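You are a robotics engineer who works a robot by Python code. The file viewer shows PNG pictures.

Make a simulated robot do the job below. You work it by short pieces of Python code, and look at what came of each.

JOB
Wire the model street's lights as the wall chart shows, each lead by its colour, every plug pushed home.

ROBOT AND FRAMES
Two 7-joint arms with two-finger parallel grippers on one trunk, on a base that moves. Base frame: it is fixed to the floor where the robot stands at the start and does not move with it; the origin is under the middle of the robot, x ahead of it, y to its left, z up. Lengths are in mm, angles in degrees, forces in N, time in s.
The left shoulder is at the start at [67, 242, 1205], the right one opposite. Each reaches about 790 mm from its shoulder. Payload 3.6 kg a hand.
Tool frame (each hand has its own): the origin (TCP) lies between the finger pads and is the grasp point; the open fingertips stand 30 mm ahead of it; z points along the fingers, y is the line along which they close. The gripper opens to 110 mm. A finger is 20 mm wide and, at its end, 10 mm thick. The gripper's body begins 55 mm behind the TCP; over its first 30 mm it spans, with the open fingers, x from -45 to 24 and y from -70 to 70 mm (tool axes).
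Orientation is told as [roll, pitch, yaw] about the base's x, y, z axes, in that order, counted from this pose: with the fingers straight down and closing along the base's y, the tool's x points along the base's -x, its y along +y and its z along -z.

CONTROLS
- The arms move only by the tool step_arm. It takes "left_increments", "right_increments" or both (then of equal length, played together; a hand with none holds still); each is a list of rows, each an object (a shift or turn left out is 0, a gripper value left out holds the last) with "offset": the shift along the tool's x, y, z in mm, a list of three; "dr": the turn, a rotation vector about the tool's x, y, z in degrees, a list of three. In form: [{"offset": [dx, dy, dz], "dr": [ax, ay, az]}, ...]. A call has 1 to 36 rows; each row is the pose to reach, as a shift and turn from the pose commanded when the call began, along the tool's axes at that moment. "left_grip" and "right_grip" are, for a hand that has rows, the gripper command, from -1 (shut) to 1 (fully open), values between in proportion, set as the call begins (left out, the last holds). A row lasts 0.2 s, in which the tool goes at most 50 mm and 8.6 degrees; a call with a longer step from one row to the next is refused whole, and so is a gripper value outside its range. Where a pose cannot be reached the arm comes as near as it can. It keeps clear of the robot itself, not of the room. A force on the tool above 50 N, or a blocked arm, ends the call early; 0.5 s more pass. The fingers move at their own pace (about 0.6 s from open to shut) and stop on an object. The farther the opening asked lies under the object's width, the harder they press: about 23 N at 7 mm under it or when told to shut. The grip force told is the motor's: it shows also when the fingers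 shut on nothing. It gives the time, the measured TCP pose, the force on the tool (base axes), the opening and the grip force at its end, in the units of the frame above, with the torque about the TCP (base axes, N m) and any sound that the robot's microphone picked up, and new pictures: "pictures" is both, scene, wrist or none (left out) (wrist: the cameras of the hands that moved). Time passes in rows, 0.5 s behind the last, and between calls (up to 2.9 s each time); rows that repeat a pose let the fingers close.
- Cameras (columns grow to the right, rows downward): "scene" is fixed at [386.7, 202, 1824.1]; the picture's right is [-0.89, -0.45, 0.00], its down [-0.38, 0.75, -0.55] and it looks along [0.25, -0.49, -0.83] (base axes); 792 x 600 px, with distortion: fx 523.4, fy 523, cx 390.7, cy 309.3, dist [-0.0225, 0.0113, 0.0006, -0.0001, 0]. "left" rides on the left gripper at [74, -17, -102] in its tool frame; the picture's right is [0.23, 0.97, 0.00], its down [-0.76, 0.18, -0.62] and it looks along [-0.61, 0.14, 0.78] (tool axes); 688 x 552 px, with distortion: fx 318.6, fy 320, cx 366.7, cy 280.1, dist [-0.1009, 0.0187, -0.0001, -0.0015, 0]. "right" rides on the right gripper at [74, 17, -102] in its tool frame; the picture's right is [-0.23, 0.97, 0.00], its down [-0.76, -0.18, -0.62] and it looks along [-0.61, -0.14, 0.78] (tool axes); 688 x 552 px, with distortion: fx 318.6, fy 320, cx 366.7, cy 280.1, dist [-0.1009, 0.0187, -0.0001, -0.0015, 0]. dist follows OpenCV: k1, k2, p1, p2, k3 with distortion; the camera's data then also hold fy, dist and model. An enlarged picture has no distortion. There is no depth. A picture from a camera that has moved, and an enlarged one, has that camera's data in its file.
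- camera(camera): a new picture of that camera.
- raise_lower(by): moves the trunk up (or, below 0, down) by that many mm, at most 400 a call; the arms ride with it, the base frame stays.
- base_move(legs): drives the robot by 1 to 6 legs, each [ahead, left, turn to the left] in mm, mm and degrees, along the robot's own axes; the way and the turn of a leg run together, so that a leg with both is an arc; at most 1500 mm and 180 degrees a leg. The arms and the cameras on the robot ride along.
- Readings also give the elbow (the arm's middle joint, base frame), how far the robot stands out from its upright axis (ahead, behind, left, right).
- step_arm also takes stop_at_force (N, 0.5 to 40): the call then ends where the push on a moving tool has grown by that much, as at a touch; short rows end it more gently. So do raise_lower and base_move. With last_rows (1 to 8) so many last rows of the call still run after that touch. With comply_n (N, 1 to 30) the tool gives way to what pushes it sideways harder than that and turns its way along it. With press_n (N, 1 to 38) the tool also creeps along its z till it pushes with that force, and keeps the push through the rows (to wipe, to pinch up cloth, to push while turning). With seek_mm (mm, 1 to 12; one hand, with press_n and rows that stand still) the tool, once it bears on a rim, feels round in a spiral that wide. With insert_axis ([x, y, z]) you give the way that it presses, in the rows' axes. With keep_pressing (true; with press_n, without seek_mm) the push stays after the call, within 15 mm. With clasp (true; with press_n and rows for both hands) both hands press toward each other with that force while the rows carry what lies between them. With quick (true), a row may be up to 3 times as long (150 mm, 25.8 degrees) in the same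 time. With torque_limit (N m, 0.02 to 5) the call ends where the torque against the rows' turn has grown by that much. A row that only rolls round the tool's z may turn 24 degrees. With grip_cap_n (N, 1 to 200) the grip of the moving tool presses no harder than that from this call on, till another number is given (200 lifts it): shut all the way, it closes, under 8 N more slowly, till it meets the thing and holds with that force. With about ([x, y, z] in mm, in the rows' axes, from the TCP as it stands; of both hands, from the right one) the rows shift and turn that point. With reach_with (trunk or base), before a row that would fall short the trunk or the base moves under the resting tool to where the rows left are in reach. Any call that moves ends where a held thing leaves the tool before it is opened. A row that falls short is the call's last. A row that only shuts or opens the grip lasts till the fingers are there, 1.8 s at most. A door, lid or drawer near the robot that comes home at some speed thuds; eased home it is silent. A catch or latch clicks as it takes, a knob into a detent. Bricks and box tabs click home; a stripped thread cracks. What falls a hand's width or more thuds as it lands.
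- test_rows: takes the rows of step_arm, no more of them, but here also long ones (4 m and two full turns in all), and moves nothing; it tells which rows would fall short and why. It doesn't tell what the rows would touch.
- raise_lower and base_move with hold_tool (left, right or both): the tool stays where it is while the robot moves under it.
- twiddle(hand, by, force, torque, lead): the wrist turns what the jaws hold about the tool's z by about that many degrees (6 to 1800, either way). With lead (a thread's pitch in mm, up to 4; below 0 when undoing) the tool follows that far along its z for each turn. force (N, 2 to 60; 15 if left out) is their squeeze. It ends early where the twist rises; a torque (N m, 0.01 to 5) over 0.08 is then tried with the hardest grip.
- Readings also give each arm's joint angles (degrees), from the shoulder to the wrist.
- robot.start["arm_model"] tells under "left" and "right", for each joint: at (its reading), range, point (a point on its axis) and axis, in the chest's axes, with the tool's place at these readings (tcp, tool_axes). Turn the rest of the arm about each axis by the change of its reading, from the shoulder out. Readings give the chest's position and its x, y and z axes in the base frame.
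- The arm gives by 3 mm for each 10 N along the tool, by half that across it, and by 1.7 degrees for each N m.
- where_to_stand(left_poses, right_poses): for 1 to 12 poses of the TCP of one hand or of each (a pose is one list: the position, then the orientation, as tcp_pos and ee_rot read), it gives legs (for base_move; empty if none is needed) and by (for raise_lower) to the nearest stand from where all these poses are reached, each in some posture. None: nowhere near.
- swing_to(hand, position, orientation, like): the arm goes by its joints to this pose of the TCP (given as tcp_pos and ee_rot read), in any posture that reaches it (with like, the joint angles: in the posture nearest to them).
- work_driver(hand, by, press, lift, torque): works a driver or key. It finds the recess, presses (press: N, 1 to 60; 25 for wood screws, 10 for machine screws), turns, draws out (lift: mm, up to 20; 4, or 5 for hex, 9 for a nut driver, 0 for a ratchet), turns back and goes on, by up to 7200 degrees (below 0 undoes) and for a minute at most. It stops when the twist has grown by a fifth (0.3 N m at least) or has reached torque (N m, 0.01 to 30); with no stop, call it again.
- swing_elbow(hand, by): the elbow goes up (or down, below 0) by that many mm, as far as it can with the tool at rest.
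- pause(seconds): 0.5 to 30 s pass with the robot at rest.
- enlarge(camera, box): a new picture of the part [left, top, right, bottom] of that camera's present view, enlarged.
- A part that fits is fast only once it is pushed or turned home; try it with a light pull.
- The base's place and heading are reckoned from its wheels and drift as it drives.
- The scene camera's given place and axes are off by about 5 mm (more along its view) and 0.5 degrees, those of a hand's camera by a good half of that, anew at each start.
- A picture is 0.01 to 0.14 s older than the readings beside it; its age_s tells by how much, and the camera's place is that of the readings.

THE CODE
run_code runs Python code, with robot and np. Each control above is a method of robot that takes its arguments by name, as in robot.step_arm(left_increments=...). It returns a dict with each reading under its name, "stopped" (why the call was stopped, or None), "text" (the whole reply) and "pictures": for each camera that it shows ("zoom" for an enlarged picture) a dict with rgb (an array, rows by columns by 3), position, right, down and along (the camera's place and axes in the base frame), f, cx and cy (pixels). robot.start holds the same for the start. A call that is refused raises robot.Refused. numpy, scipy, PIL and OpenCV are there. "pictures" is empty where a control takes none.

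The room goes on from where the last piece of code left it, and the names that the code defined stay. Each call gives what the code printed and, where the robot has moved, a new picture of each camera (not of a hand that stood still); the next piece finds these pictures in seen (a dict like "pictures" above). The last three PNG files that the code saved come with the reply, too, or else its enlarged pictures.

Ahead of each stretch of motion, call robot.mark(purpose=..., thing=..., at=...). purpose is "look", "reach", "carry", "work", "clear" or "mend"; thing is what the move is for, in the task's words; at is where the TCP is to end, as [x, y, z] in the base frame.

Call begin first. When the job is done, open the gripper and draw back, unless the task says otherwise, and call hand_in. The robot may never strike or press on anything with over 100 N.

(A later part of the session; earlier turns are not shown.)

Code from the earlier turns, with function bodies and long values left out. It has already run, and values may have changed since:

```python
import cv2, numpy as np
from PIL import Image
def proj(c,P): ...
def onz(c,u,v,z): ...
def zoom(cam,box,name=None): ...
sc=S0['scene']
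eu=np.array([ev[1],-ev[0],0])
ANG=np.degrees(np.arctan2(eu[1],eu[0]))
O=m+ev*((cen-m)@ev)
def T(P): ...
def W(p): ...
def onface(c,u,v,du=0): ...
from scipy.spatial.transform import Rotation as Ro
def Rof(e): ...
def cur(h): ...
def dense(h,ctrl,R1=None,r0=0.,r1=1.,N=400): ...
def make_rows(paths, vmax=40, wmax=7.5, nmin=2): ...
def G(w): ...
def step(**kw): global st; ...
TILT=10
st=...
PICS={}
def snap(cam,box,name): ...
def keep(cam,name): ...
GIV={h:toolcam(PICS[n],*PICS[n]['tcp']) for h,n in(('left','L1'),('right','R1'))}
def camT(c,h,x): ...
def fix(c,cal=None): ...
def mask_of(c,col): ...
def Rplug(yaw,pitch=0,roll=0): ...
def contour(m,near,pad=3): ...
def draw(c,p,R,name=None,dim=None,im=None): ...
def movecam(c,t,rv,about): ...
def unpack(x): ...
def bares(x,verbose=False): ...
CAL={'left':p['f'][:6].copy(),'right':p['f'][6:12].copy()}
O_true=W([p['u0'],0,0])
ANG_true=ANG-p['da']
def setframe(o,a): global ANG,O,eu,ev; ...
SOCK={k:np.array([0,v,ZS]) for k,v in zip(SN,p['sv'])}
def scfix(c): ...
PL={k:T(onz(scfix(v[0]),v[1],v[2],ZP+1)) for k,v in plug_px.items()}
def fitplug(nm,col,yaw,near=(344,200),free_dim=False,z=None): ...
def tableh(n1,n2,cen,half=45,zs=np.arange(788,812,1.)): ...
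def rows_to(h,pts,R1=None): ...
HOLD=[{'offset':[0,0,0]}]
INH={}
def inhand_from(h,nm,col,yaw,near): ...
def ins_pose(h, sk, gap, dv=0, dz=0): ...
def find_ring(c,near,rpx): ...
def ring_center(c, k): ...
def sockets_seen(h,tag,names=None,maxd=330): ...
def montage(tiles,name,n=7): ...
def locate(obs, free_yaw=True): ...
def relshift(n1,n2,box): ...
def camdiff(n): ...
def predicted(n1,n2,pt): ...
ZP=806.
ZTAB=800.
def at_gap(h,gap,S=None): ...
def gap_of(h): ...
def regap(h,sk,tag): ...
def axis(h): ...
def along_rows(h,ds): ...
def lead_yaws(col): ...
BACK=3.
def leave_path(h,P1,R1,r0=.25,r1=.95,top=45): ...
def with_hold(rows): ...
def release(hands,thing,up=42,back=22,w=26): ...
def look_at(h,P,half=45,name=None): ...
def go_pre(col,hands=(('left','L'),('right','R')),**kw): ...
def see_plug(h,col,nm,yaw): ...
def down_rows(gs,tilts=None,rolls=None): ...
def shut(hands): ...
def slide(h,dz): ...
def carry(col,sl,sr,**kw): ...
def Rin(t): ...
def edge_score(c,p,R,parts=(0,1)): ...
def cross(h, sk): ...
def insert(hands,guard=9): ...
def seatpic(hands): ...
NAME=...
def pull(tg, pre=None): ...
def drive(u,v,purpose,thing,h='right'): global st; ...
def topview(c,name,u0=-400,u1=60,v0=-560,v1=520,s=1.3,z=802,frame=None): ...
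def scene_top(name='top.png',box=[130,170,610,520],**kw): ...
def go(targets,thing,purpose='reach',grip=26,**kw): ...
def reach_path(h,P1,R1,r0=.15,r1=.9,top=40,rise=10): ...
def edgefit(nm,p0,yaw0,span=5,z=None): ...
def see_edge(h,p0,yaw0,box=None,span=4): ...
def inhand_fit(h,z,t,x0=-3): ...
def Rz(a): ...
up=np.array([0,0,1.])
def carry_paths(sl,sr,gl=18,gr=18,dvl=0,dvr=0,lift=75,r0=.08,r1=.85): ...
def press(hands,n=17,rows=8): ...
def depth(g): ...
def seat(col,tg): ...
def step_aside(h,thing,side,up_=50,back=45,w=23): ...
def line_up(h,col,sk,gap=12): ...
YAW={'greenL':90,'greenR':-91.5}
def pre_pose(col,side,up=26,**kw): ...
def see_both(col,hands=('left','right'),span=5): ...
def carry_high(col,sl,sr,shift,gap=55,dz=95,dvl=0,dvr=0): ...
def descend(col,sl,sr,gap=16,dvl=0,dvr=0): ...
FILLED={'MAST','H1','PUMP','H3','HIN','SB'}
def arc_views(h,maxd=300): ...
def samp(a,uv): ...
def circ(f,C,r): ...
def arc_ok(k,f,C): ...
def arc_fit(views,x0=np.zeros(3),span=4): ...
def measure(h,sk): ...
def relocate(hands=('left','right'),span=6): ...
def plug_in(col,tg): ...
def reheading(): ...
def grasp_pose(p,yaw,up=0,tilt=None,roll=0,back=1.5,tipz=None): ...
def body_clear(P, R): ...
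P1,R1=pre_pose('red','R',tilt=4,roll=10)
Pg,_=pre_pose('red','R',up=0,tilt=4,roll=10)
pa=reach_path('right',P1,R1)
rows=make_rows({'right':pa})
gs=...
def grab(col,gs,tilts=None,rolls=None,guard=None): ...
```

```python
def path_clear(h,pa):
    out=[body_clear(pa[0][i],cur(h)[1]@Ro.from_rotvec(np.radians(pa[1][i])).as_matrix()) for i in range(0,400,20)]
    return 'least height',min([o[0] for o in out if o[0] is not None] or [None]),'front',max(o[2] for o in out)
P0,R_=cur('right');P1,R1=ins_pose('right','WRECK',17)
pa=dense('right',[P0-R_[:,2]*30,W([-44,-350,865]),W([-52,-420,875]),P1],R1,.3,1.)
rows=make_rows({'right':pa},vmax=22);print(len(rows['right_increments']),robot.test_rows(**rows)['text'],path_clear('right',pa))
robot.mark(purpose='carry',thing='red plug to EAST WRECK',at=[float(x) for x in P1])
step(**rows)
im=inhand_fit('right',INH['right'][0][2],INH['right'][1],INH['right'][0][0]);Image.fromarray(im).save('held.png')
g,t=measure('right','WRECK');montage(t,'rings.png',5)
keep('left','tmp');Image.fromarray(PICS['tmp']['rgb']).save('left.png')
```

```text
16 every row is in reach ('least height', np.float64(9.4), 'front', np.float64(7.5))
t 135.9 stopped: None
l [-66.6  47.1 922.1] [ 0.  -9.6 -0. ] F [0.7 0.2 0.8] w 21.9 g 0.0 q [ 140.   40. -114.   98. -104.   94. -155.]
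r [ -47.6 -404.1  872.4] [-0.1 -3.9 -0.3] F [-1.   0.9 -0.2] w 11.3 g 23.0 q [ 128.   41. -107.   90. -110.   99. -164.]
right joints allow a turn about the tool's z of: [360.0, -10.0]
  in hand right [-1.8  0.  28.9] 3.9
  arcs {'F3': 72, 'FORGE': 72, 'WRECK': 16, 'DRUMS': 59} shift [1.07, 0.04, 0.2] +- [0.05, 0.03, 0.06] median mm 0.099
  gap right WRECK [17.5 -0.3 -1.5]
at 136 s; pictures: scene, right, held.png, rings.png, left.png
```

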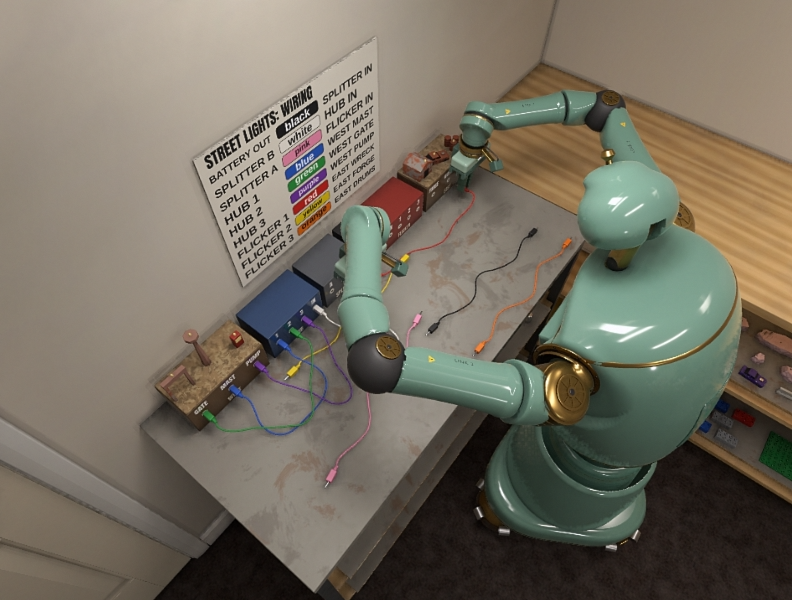

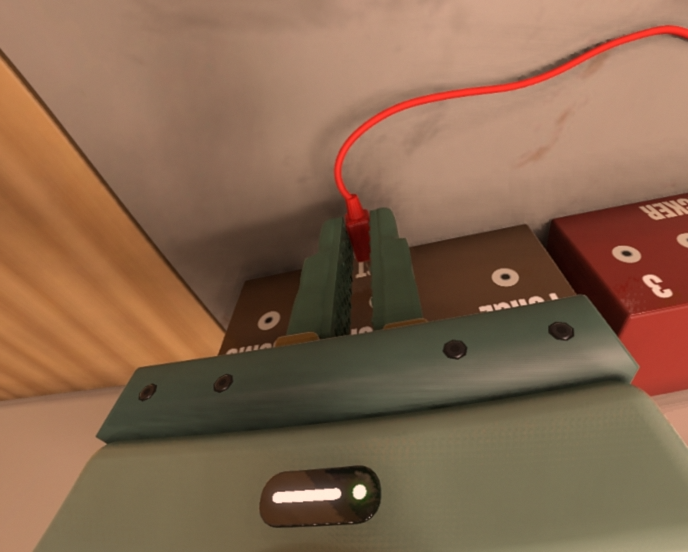

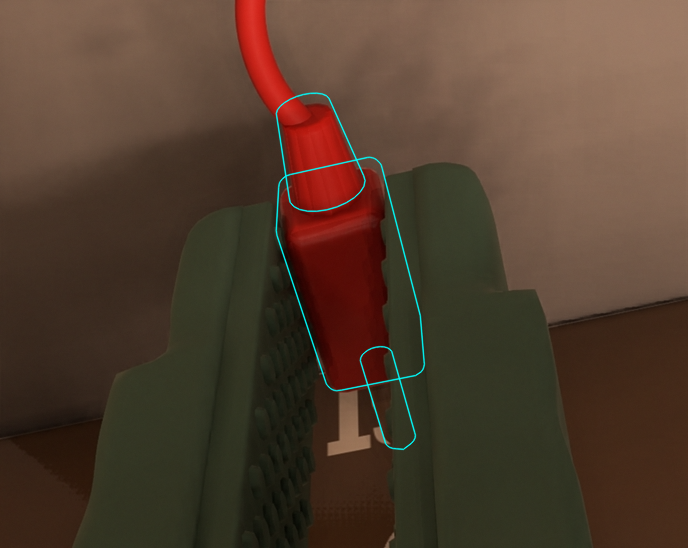

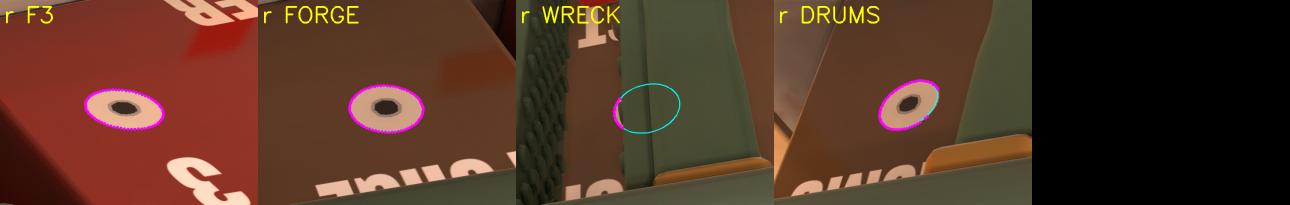

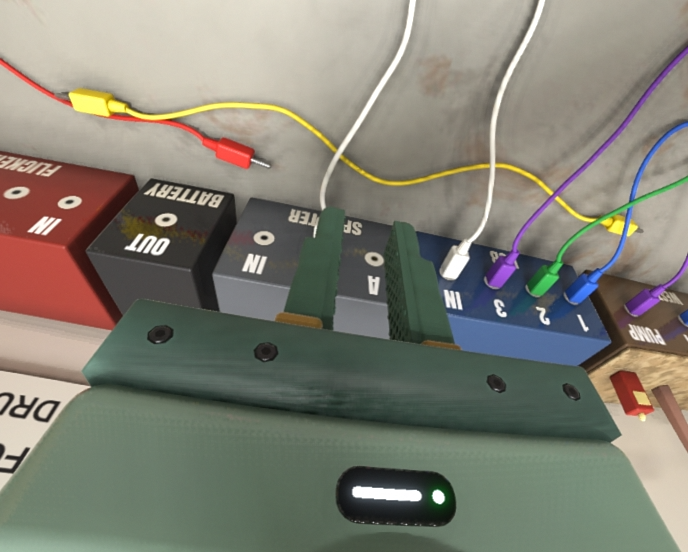

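```python
def side_view(h,name='side.png'):
    P,R=cur(h);q,t=INH[h]
    def true(Pw): p=T(Pw);a=np.radians(ANG_true);return np.array([O_true[0]+np.cos(a)*p[0]-np.sin(a)*p[1],O_true[1]+np.sin(a)*p[0]+np.cos(a)*p[1],p[2]])
    u,v=proj(scfix(sc),true(P+R@q))[0];c=scfix(zoom('scene',[u-20,v-17,u+20,v+13]));Rw=Rz(ANG_true-ANG)
    im=draw(c,true(P+R@q),Rw@R@Rin(t))
    for y in(-15.5,-5.5,5.5,15.5):
        uv=proj(c,[true(P+R@np.array([x,y,z])) for x,z in[(-10,5),(-8,30),(8,30),(10,5)]]);cv2.polylines(im,[uv.round().astype(np.int32)],False,(255,255,0),1,cv2.LINE_AA)
    Image.fromarray(np.hstack([c['rgb'],im])).save(name)
side_view('right')
# scale of the plug in the hand picture: fit depth from all its edges
c=PICS['rh'];tc=camT(c,'right',CAL['right']);cc=GIV['right']['position']+CAL['right'][:3]
def scan(tc,q0,t):
    best=[]
    for z in np.arange(25,35,1.):
        xs=np.arange(-8,3,.1);s=[edge_score(tc,np.array([x,0,z]),Rin(t),(0,1)) for x in xs];best.append((z,round(xs[np.argmax(s)],1),round(float(max(s)),4)))
    return best
print(scan(tc,*INH['right']))
```

```text
[(np.float64(25.0), np.float64(-1.1), 0.1938), (np.float64(26.0), np.float64(-0.3), 0.2051), (np.float64(27.0), np.float64(-2.2), 0.2168), (np.float64(28.0), np.float64(-2.7), 0.2356), (np.float64(29.0), np.float64(-3.2), 0.2389), (np.float64(30.0), np.float64(-3.6), 0.2509), (np.float64(31.0), np.float64(-3.8), 0.2727), (np.float64(32.0), np.float64(-4.4), 0.2722), (np.float64(33.0), np.float64(-4.9), 0.2395), (np.float64(34.0), np.float64(-5.5), 0.2079)]
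at 136 s; pictures: side.png
```

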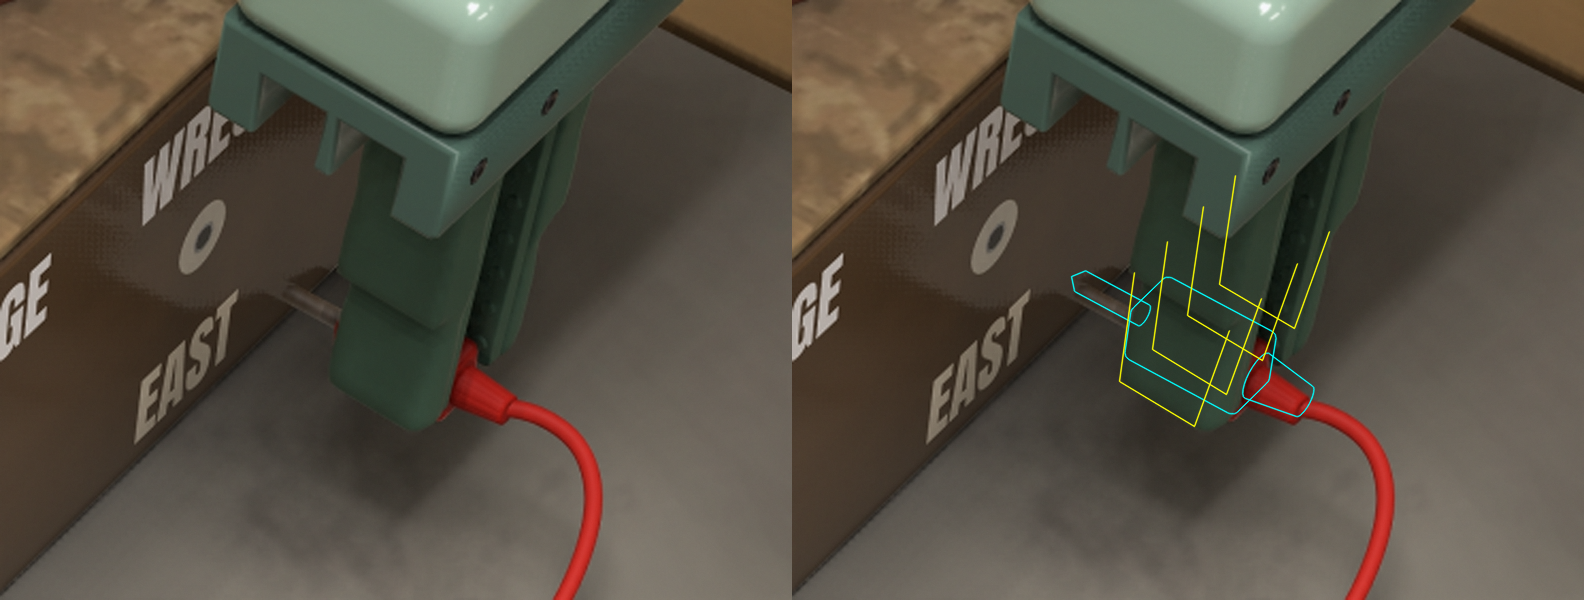

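```python
im=np.array(Image.open('side.png'))[180:400,150:400].astype(np.float32)
im=np.clip((im-35)*3.0,0,255).astype(np.uint8);im=cv2.resize(im,None,fx=4,fy=4,interpolation=cv2.INTER_CUBIC)
S_=np.array([203-150,237-180])*4.;d=np.array([4.5,2.33])*4
cv2.line(im,tuple(S_.astype(int)),tuple((S_+d*34).astype(int)),(0,255,255),1)
Image.fromarray(im).save('side2.png')
```

```text
at 136 s; pictures: side2.png
```

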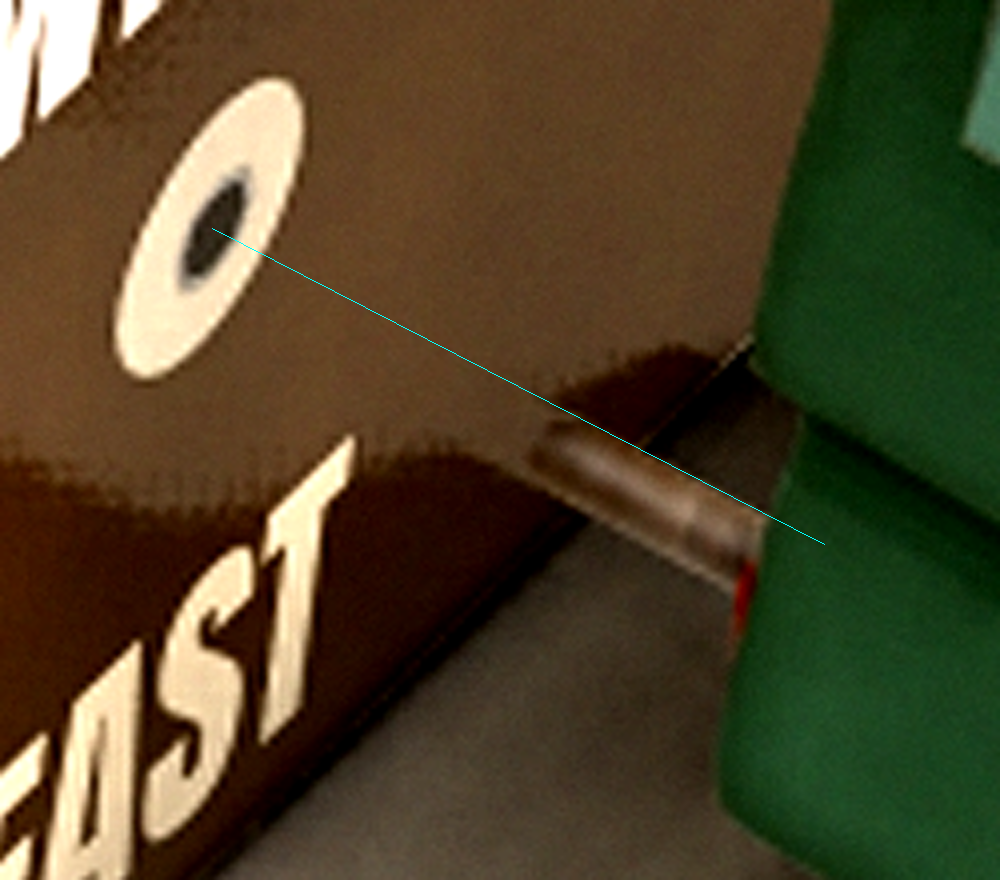

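```python
INH['right']=(np.array([-3.0,0,30.2]),3.9);print(gap_of('right'))
t=robot.test_rows(right_increments=rows_to('right',[at_gap('right',g)[0] for g in(10,0,-10,-20)],at_gap('right',0)[1]))['text'];print(t)
if 'every row is in reach' in t: print(seat('red',{'right':'WRECK'}))
```

```text
[16.1 -0.3 -2.7]
every row is in reach
t 138.1 stopped: None
l [-67.6  47.2 923.3] [ 0.  -9.6 -0. ] F [ 0.4  0.3 -0.4] w 21.9 g 0.1 q [ 140.   40. -114.   98. -104.   94. -155.]
r [ -22.6 -402.3  876. ] [-0.1 -3.3  0.2] F [-7.8  0.7 -0.6] w 11.3 g 23.4 q [ 128.   37. -108.   81. -108.  100. -169.]
right joints allow a turn about the tool's z of: [360.0, 0.0]
  by readings {'right': array([-8.6,  1.8,  0.5])}
t 139.9 stopped: None
l [-68.1  47.3 923.7] [ 0.  -9.7 -0. ] F [-0.1 -0.  -0.5] w 21.9 g 0.1 q [ 140.   40. -114.   98. -104.   94. -155.]
r [ -16.8 -401.9  876.2] [ 0.  -2.9  0.1] F [-13.3  -1.   -0.1] w 11.3 g 23.4 q [ 127.   36. -108.   79. -108.  100. -171.]
right joints allow a turn about the tool's z of: [360.0, 0.0] | heard: snap
  arcs {'F3': 72, 'FORGE': 72, 'DRUMS': 64} shift [0.2, 1.67, 0.48] +- [0.04, 0.04, 0.07] median mm 0.098
  gap right WRECK [-15.    0.6   0.2]
depth {'right': np.float64(-15.2)}
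t 141.8 stopped: stopped in row 7 (right hand): the force on the tool changed by as much as was asked; the commanded pose now lies on the row's line, as far along as the tool got
l [-66.3  48.  922.4] [ 0.  -9.6 -0. ] F [ 0.1 -0.7  0.3] w 21.9 g 0.0 q [ 140.   40. -114.   98. -104.   94. -155.]
r [ -16.8 -403.4  876.1] [-0.1 -4.1  0.2] F [ 2.7 -0.4 -0.7] w 11.3 g 23.0 q [ 127.   37. -108.   81. -108.   99. -169.]
right joints allow a turn about the tool's z of: [360.0, 0.0] | stopped in row 7 (right hand): the force on the tool changed by as much as was asked; the commanded pose now lies on the row's line, as far along as the tool got
  arcs {'F3': 72, 'FORGE': 72, 'DRUMS': 57} shift [0.88, 0.16, 0.87] +- [0.03, 0.03, 0.06] median mm 0.098
  gap right WRECK [-15.    0.6   0.4]
after pull {'right': np.float64(-15.3)}
True
at 142 s; pictures: scene, right, seat.png
```

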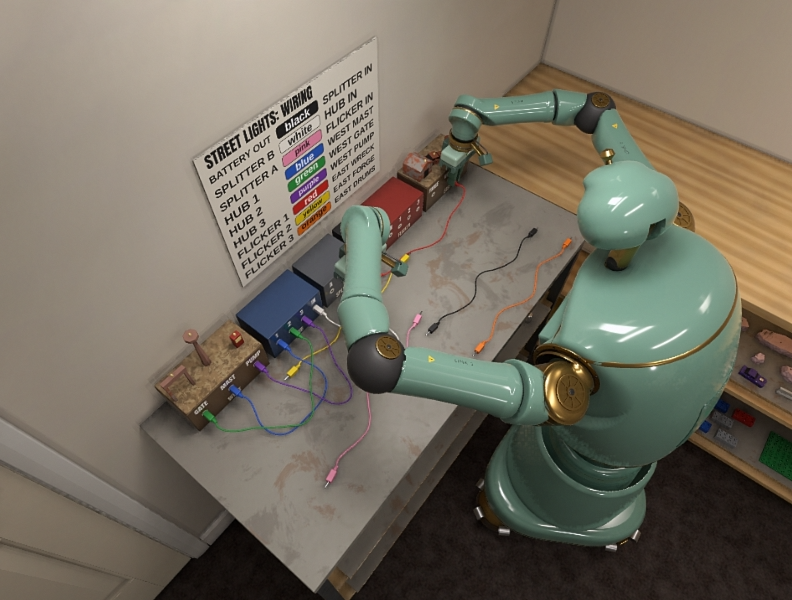

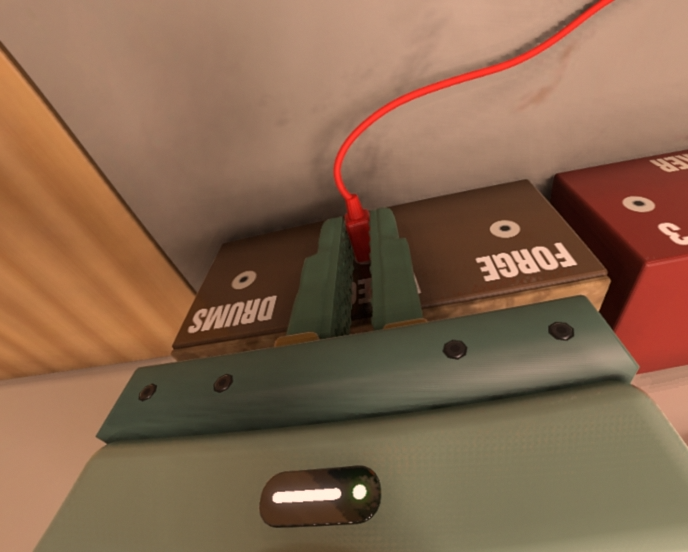

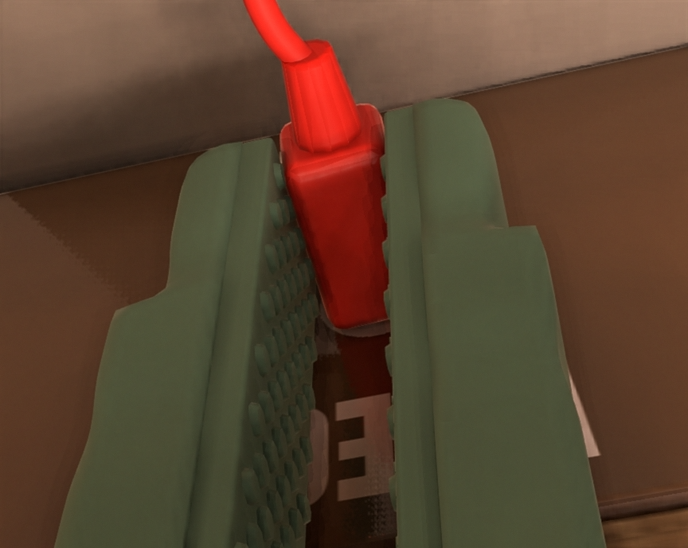

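```python
release(['right'],'red lead',up=48,back=45,w=22)
c=snap('left',[40,60,310,220],'lw');f=fix(c)
cs,cen_=contour(mask_of(f,'red'),(480,260));p0=onz(f,*cen_,ZP);print(T(p0))
best=max(((edge_score(f,p0,Rplug(ANG+y)),y) for y in range(55,126,3)));print(best)
g=edgefit('lw',p0,ANG+best[1],3);Image.fromarray(g[2]).save('fit.png')
PL['redL']=T(g[0]);YAW['redL']=g[1]-ANG
```

```text
t 143.7 stopped: None
l [-66.6  48.1 922.4] [ 0.  -9.6 -0. ] F [-0.1  0.7 -0.4] w 21.9 g 0.2 q [ 140.   40. -114.   98. -104.   94. -155.]
r [ -61.3 -404.4  924.6] [-0.1 -4.3  0.3] F [ 0.3 -0.3 -0.2] w 22.4 g 0.1 q [ 135.   42. -107.   92. -108.  105. -166.]
right joints allow a turn about the tool's z of: [360.0, 0.0]
[-38.2 -46.  806. ]
(np.float64(0.4050441851318684), 76)
lw [-38.  -44.8 806. ] 78.1 moved [0.5 1.1 2.1]
at 144 s; pictures: scene, right, lw.png, fit.png
```

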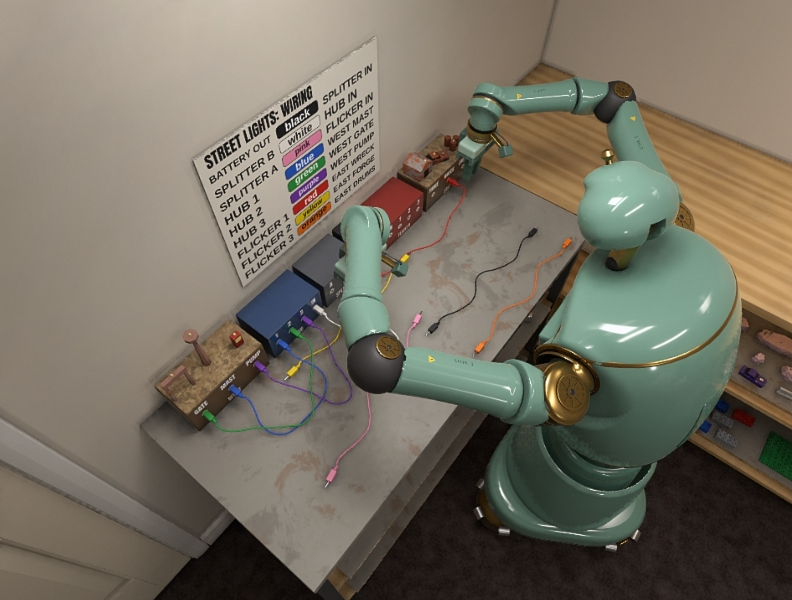

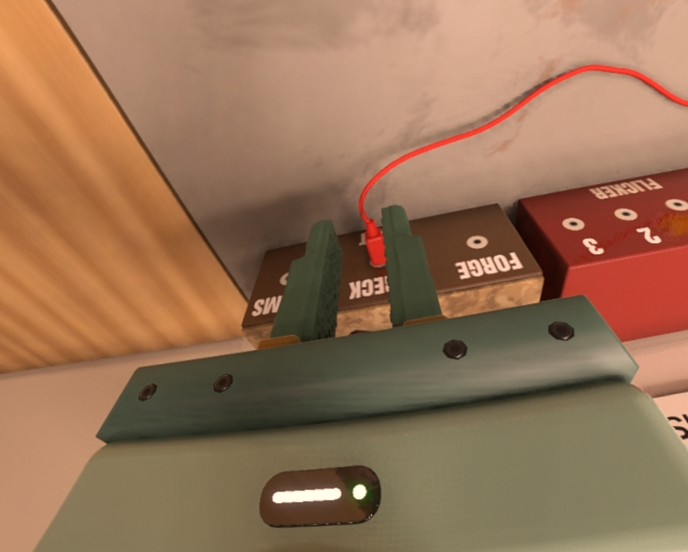

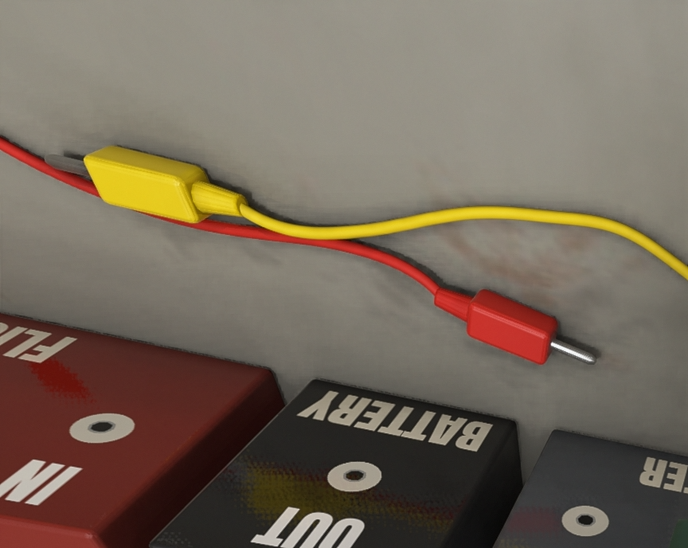

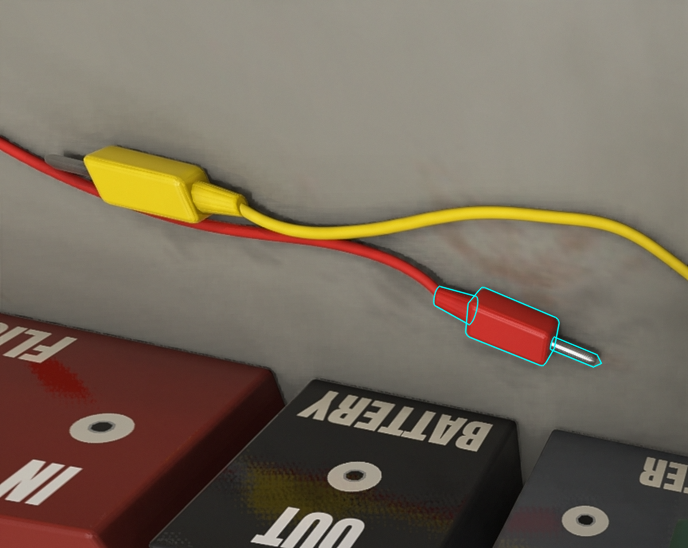

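```python
for t_,r_ in[(4,-6),(4,-8),(7,-8),(7,-10),(10,-10)]:
    print(t_,r_,body_clear(*pre_pose('red','L',up=0,tilt=t_,roll=r_)))
P1,R1=pre_pose('red','L',tilt=6,roll=-8);pa=reach_path('left',P1,R1);print(path_clear('left',pa))
if go({'left':(P1,R1)},'red lead, left plug',grip=21):
    gs=see_both('red',('left',))
```

```text
4 -6 (np.float64(4.5), 'front', np.float64(10.8))
4 -8 (np.float64(6.8), 'front', np.float64(7.6))
7 -8 (np.float64(6.9), 'front', np.float64(6.5))
7 -10 (np.float64(10.5), 'front', np.float64(3.1))
10 -10 (np.float64(12.2), 'front', np.float64(2.0))
('least height', np.float64(42.4), 'front', np.float64(1.7))
13 every row is in reach
t 146.7 stopped: None
l [-47.2 -53.7 859.5] [-7.8 -6.  79. ] F [-0.9 -0.  -0.3] w 20.9 g 0.2 q [ 128.   23. -108.   88. -112.   96.  -67.]
r [ -61.6 -404.3  924.4] [-0.2 -4.1  0.3] F [0.1 0.8 0.2] w 22.4 g 0.1 q [ 135.   42. -107.   92. -108.  105. -166.]
left joints allow a turn about the tool's z of: [100.0, -260.0]
lp [-37.1 -46.  806. ] 78.1 moved [ 0.6 -1.4  0. ]
at 147 s; pictures: scene, left, fit.png
```

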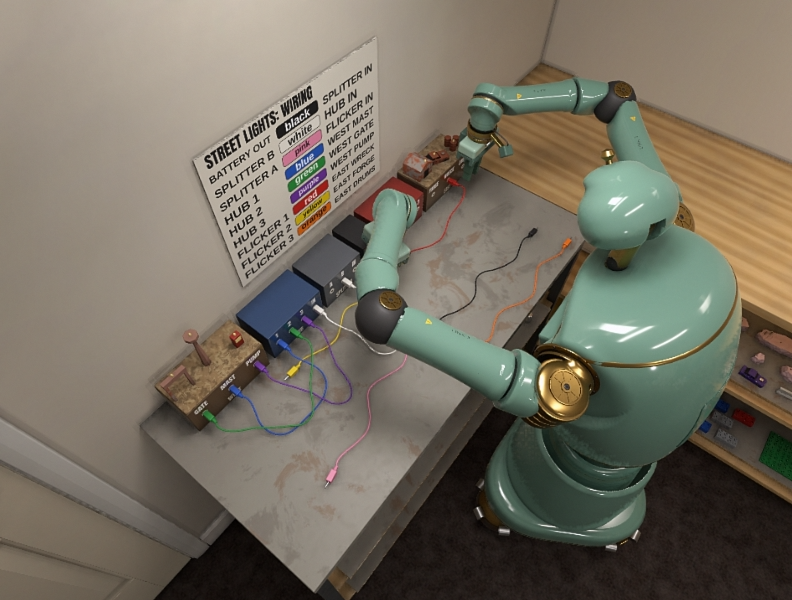

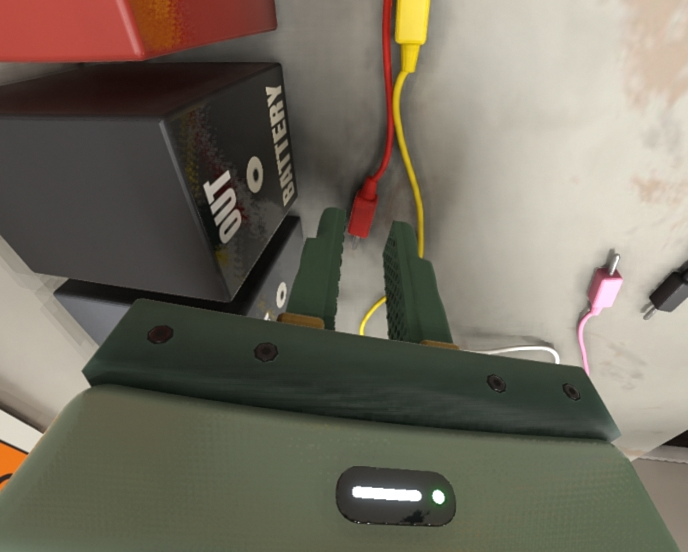

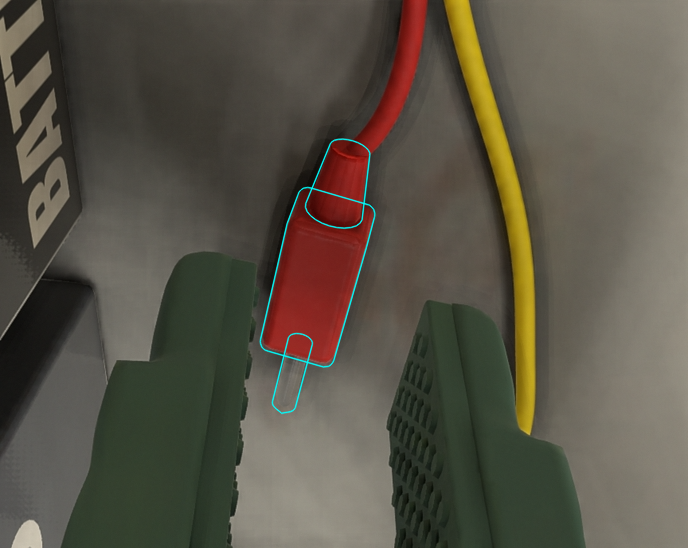

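```python
def down_rows(gs,tilts=None,rolls=None):
    paths={}
    for h,g in gs.items():
        r=(rolls or {}).get(h,0)
        P1,R1=grasp_pose(g[0],g[1],back=BACK,tipz=ZTAB+(2.6 if r else 3.0),tilt=(tilts or {}).get(h),roll=r)
        paths[h]=dense(h,[P1-R1[:,2]*14,P1],R1,0,.7)
    return make_rows(paths,vmax=9,wmax=3),paths
def carry1(h,col,sk,ctrl,r0=.15,r1=.9,gap=17,vmax=28):
    P1,R1=ins_pose(h,sk,gap);pa=dense(h,list(ctrl(cur(h)[0],cur(h)[1],P1))+[P1],R1,r0,r1);rows=make_rows({h:pa},vmax=vmax)
    t=robot.test_rows(**rows)['text'];print(len(rows[h+'_increments']),t,path_clear(h,pa))
    if 'every row is in reach' not in t: return False
    robot.mark(purpose='carry',thing=col+' plug to '+NAME[sk],at=[float(x) for x in P1]);step(**rows);return True
if grab('red',gs,{'left':6},{'left':-8},guard=4):
    if carry1('left','red','F1',lambda P0,R0_,P1:[P0-R0_[:,2]*80+eu*8,P0*.5+P1*.5+up*65-eu*5,P1+up*30-eu*12]):
        g,t=measure('left','F1');side_view('left')
        tc=camT(PICS['lh'],'left',CAL['left']);print(scan(tc,*INH['left']))
```

```text
t 148.3 stopped: None
l [-42.8 -50.7 833.6] [-8.  -5.6 79. ] F [-0.1 -0.3 -1.1] w 20.9 g 0.1 q [ 124.   23. -108.   88. -114.   92.  -66.]
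r [ -61.8 -404.4  924.4] [-0.2 -4.1  0.3] F [-0.1  0.7  0.2] w 22.4 g 0.1 q [ 135.   42. -107.   92. -108.  105. -166.]
left joints allow a turn about the tool's z of: [110.0, -260.0]
t 148.9 stopped: None
l [-43.2 -49.6 834.3] [-8.1 -5.7 79.1] F [-0.5 -1.6  1.5] w 11.1 g 23.2 q [ 125.   23. -108.   88. -113.   92.  -66.]
r [ -64.  -403.7  925. ] [-0.2 -4.1  0.3] F [ 0.9 -0.9  0.2] w 22.4 g 0.1 q [ 135.   42. -107.   92. -108.  105. -166.]
left joints allow a turn about the tool's z of: [110.0, -260.0]
  in hand left [-1.9  0.  28. ] 5.8
14 every row is in reach ('least height', np.float64(7.1), 'front', np.float64(6.8))
t 152.1 stopped: None
l [ -49.1 -190.4  873.2] [-0.3 -6.  -0.4] F [-0.5 -0.3  0.4] w 11.1 g 22.8 q [ 128.    1. -107.   68. -101.   94. -145.]
r [ -63.9 -403.5  925. ] [-0.2 -4.1  0.4] F [ 0.1 -0.6 -0.3] w 22.4 g 0.0 q [ 135.   42. -107.   92. -108.  105. -166.]
left joints allow a turn about the tool's z of: [20.0, -340.0]
  arcs {'SB': 14, 'SIN': 72, 'BAT': 72, 'FIN': 8, 'F2': 71, 'F3': 64, 'FORGE': 25} shift [1.46, 0.26, 0.2] +- [0.04, 0.03, 0.05] median mm 0.109
  gap left F1 [18.2 -0.6  0.5]
[(np.float64(25.0), np.float64(-0.1), 0.2493), (np.float64(26.0), np.float64(-0.7), 0.2306), (np.float64(27.0), np.float64(-2.5), 0.2314), (np.float64(28.0), np.float64(-2.9), 0.2567), (np.float64(29.0), np.float64(-3.2), 0.2748), (np.float64(30.0), np.float64(-3.7), 0.2829), (np.float64(31.0), np.float64(-4.2), 0.2769), (np.float64(32.0), np.float64(-4.7), 0.2629), (np.float64(33.0), np.float64(-5.3), 0.2413), (np.float64(34.0), np.float64(-6.1), 0.2164)]
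at 152 s; pictures: scene, left, held.png, side.png
```

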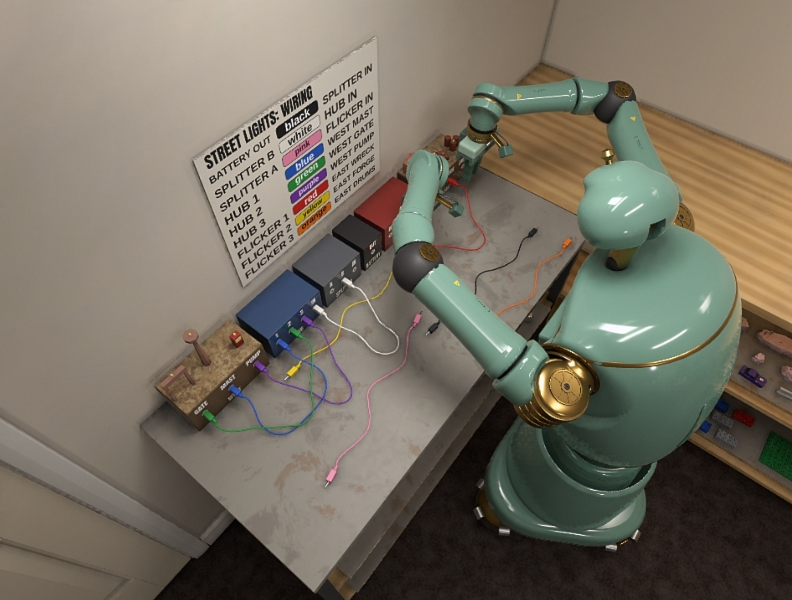

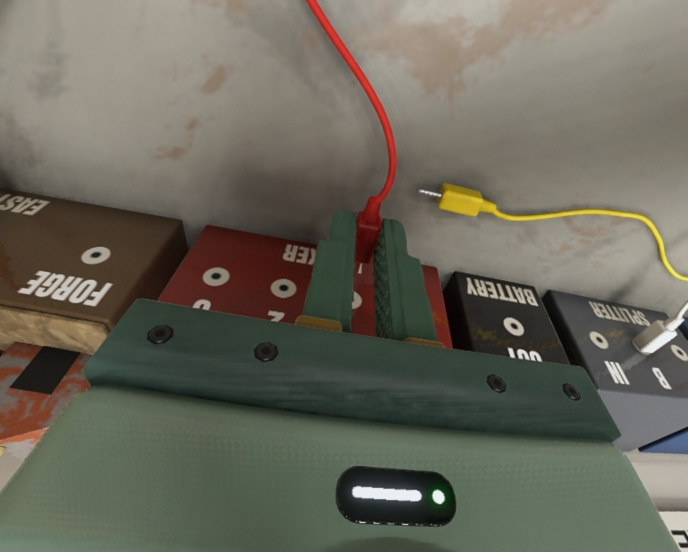

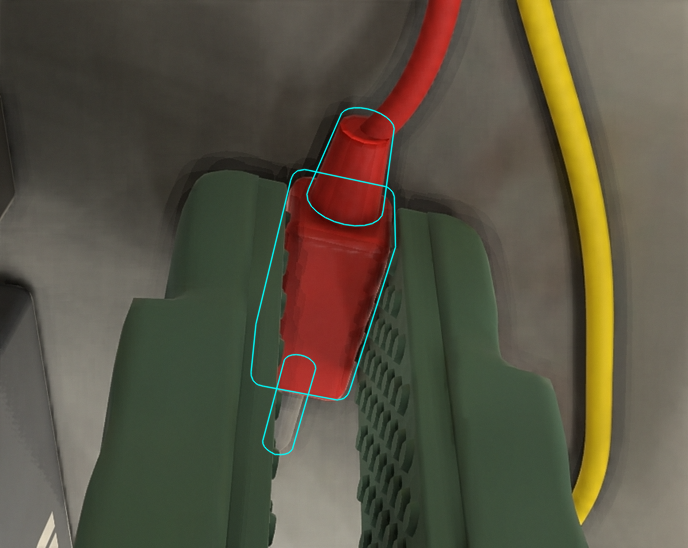

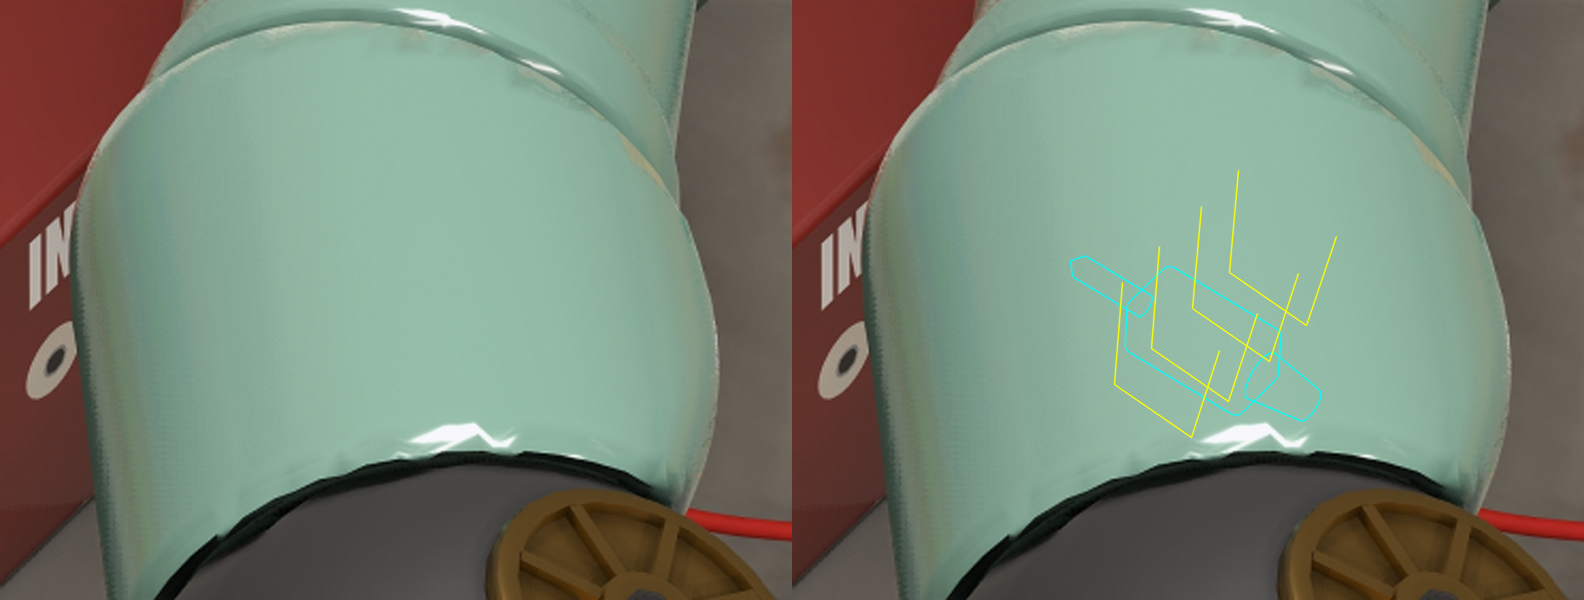

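```python
slide('left',0.7)
t=robot.test_rows(left_increments=rows_to('left',[at_gap('left',g)[0] for g in(10,0,-10,-21)],at_gap('left',0)[1]))['text'];print(t)
if 'every row is in reach' in t: print(seat('red',{'left':'F1'}))
```

```text
every row is in reach
t 154.3 stopped: None
l [ -23.2 -190.9  874.5] [ 0.6 -5.5  0.3] F [-7.2  1.2  2.6] w 11.1 g 23.3 q [ 126.   -4. -109.   56. -100.   96. -153.]
r [ -63.1 -404.3  924.5] [ 0.  -4.2  0.2] F [ 0.2 -1.2 -0.2] w 22.4 g 0.0 q [ 135.   42. -107.   92. -108.  105. -166.]
left joints allow a turn about the tool's z of: [20.0, -330.0]
  by readings {'left': array([-7.9, -0.1,  0.8])}
t 156.1 stopped: None
l [ -17.1 -190.7  874. ] [ 0.8 -4.8  0.3] F [-17.7   4.6   1.8] w 11.1 g 23.2 q [ 126.   -5. -110.   52.  -99.   98. -156.]
r [ -64.6 -403.1  925.9] [ 0.  -4.2  0.2] F [ 0.1 -1.1  0.2] w 22.4 g 0.1 q [ 135.   42. -107.   92. -108.  105. -166.]
left joints allow a turn about the tool's z of: [10.0, -330.0] | heard: snap
  arcs {'SB': 11, 'SIN': 54, 'BAT': 59, 'FIN': 52, 'F2': 72, 'F3': 72, 'FORGE': 53} shift [0.23, 0.12, 0.25] +- [0.03, 0.03, 0.04] median mm 0.11
  gap left F1 [-14.9   0.3  -0.1]
depth {'left': np.float64(-14.8)}
t 158.4 stopped: stopped in row 7 (left hand): the force on the tool changed by as much as was asked; the commanded pose now lies on the row's line, as far along as the tool got
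l [ -18.1 -190.6  874.1] [ 0.5 -6.2  0.2] F [ 1.8 -1.  -0.8] w 11.1 g 22.7 q [ 126.   -4. -109.   56. -100.   96. -153.]
r [ -63.2 -405.1  923.4] [-0.1 -4.1  0.2] F [0.2 0.  0. ] w 22.4 g 0.0 q [ 135.   42. -107.   92. -108.  105. -166.]
left joints allow a turn about the tool's z of: [20.0, -330.0] | stopped in row 7 (left hand): the force on the tool changed by as much as was asked; the commanded pose now lies on the row's line, as far along as the tool got
  arcs {'SB': 11, 'SIN': 65, 'BAT': 72, 'FIN': 52, 'F2': 72, 'F3': 72, 'FORGE': 49} shift [0.11, -0.07, 0.82] +- [0.03, 0.04, 0.04] median mm 0.124
  gap left F1 [-14.7   0.4   0.2]
after pull {'left': np.float64(-14.9)}
True
at 158 s; pictures: scene, left, seat.png
```

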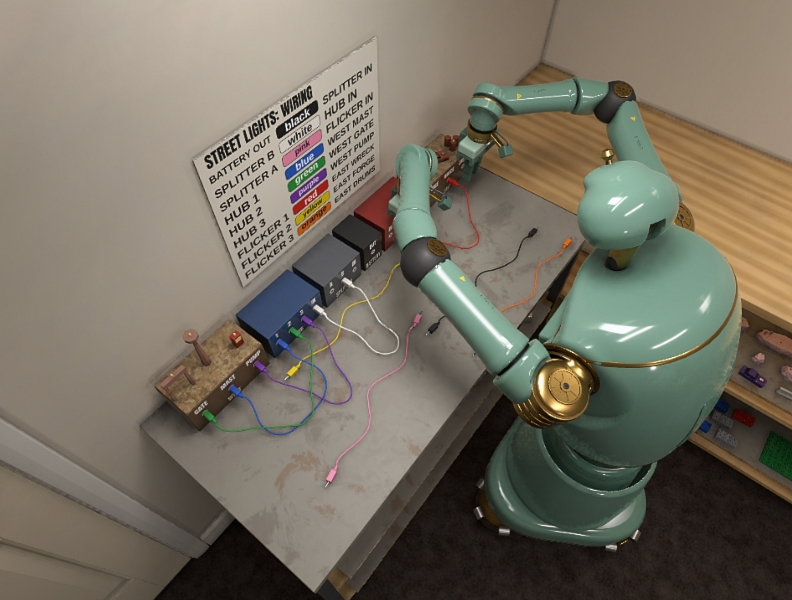

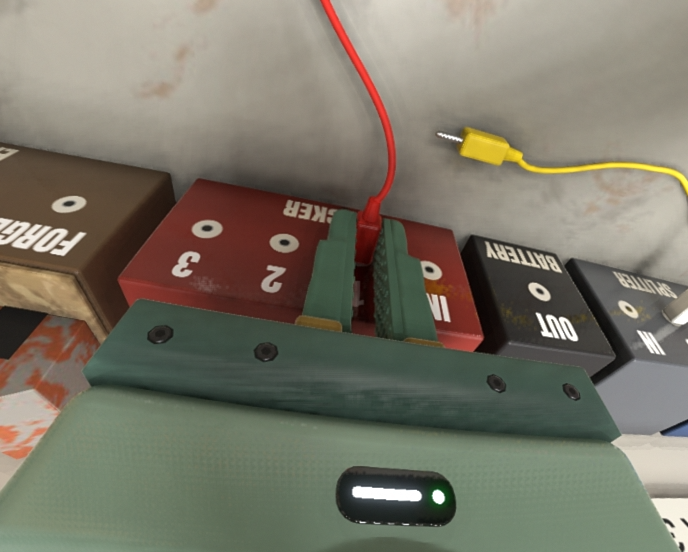

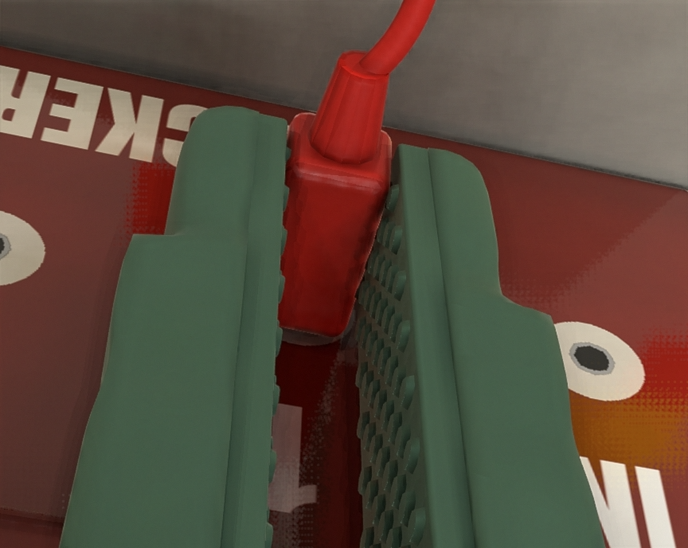

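```python
release(['left'],'red lead',up=50,back=40,w=22)
c=snap('left',[410,70,590,210],'lw');f=fix(c)
cs,cen_=contour(mask_of(f,'yellow'),(300,260));p0=onz(f,*cen_,ZP)
best=max(((edge_score(f,p0,Rplug(ANG+y)),y) for y in range(-125,-54,3)))
g=edgefit('lw',p0,ANG+best[1],3);Image.fromarray(g[2]).save('fit0.png')
PL['yellowR']=T(g[0]);YAW['yellowR']=g[1]-ANG
for t_,r_ in[(8,0),(8,3),(8,5),(10,5)]: print(t_,r_,body_clear(*pre_pose('yellow','R',up=0,tilt=t_,roll=r_)))
P1,R1=pre_pose('yellow','R',tilt=8,roll=4)
Pl,Rl=cur('left');Pw=W([-72,85,925]);Rw=Rof([0,-10,ANG+15])
paths={'left':dense('left',[Pl*.1+Pw*.9,Pw,Pw,Pw],Rw),'right':reach_path('right',P1,R1,r0=.25)}
rows=make_rows(paths);print(robot.test_rows(**rows)['text'],path_clear('right',paths['right']))
print([round(float(np.linalg.norm(paths['left'][0][i]-paths['right'][0][i]))) for i in range(0,400,40)])
```

```text
t 160.2 stopped: None
l [ -57.5 -190.5  923.8] [ 0.2 -5.8  0.3] F [-0.2 -0.4 -1.1] w 22.0 g 0.0 q [ 133.    1. -106.   68.  -98.   99. -147.]
r [ -63.4 -405.   923.4] [-0.1 -4.1  0.2] F [-0.5 -0.5  0.6] w 22.4 g 0.1 q [ 135.   42. -107.   92. -108.  105. -166.]
left joints allow a turn about the tool's z of: [20.0, -340.0]
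lw [ -55.2 -137.7  806. ] -90.2 moved [-0.2 -1.1 -1.2]
8 0 (np.float64(-4.4), 'front', np.float64(0.9))
8 3 (None, 'front', np.float64(-3.2))
8 5 (None, 'front', np.float64(-6.2))
10 5 (None, 'front', np.float64(-6.1))
every row is in reach ('least height', None, 'front', np.float64(-5.8))
[215, 268, 291, 294, 284, 267, 248, 233, 222, 219]
at 160 s; pictures: scene, left, lw.png, fit0.png
```

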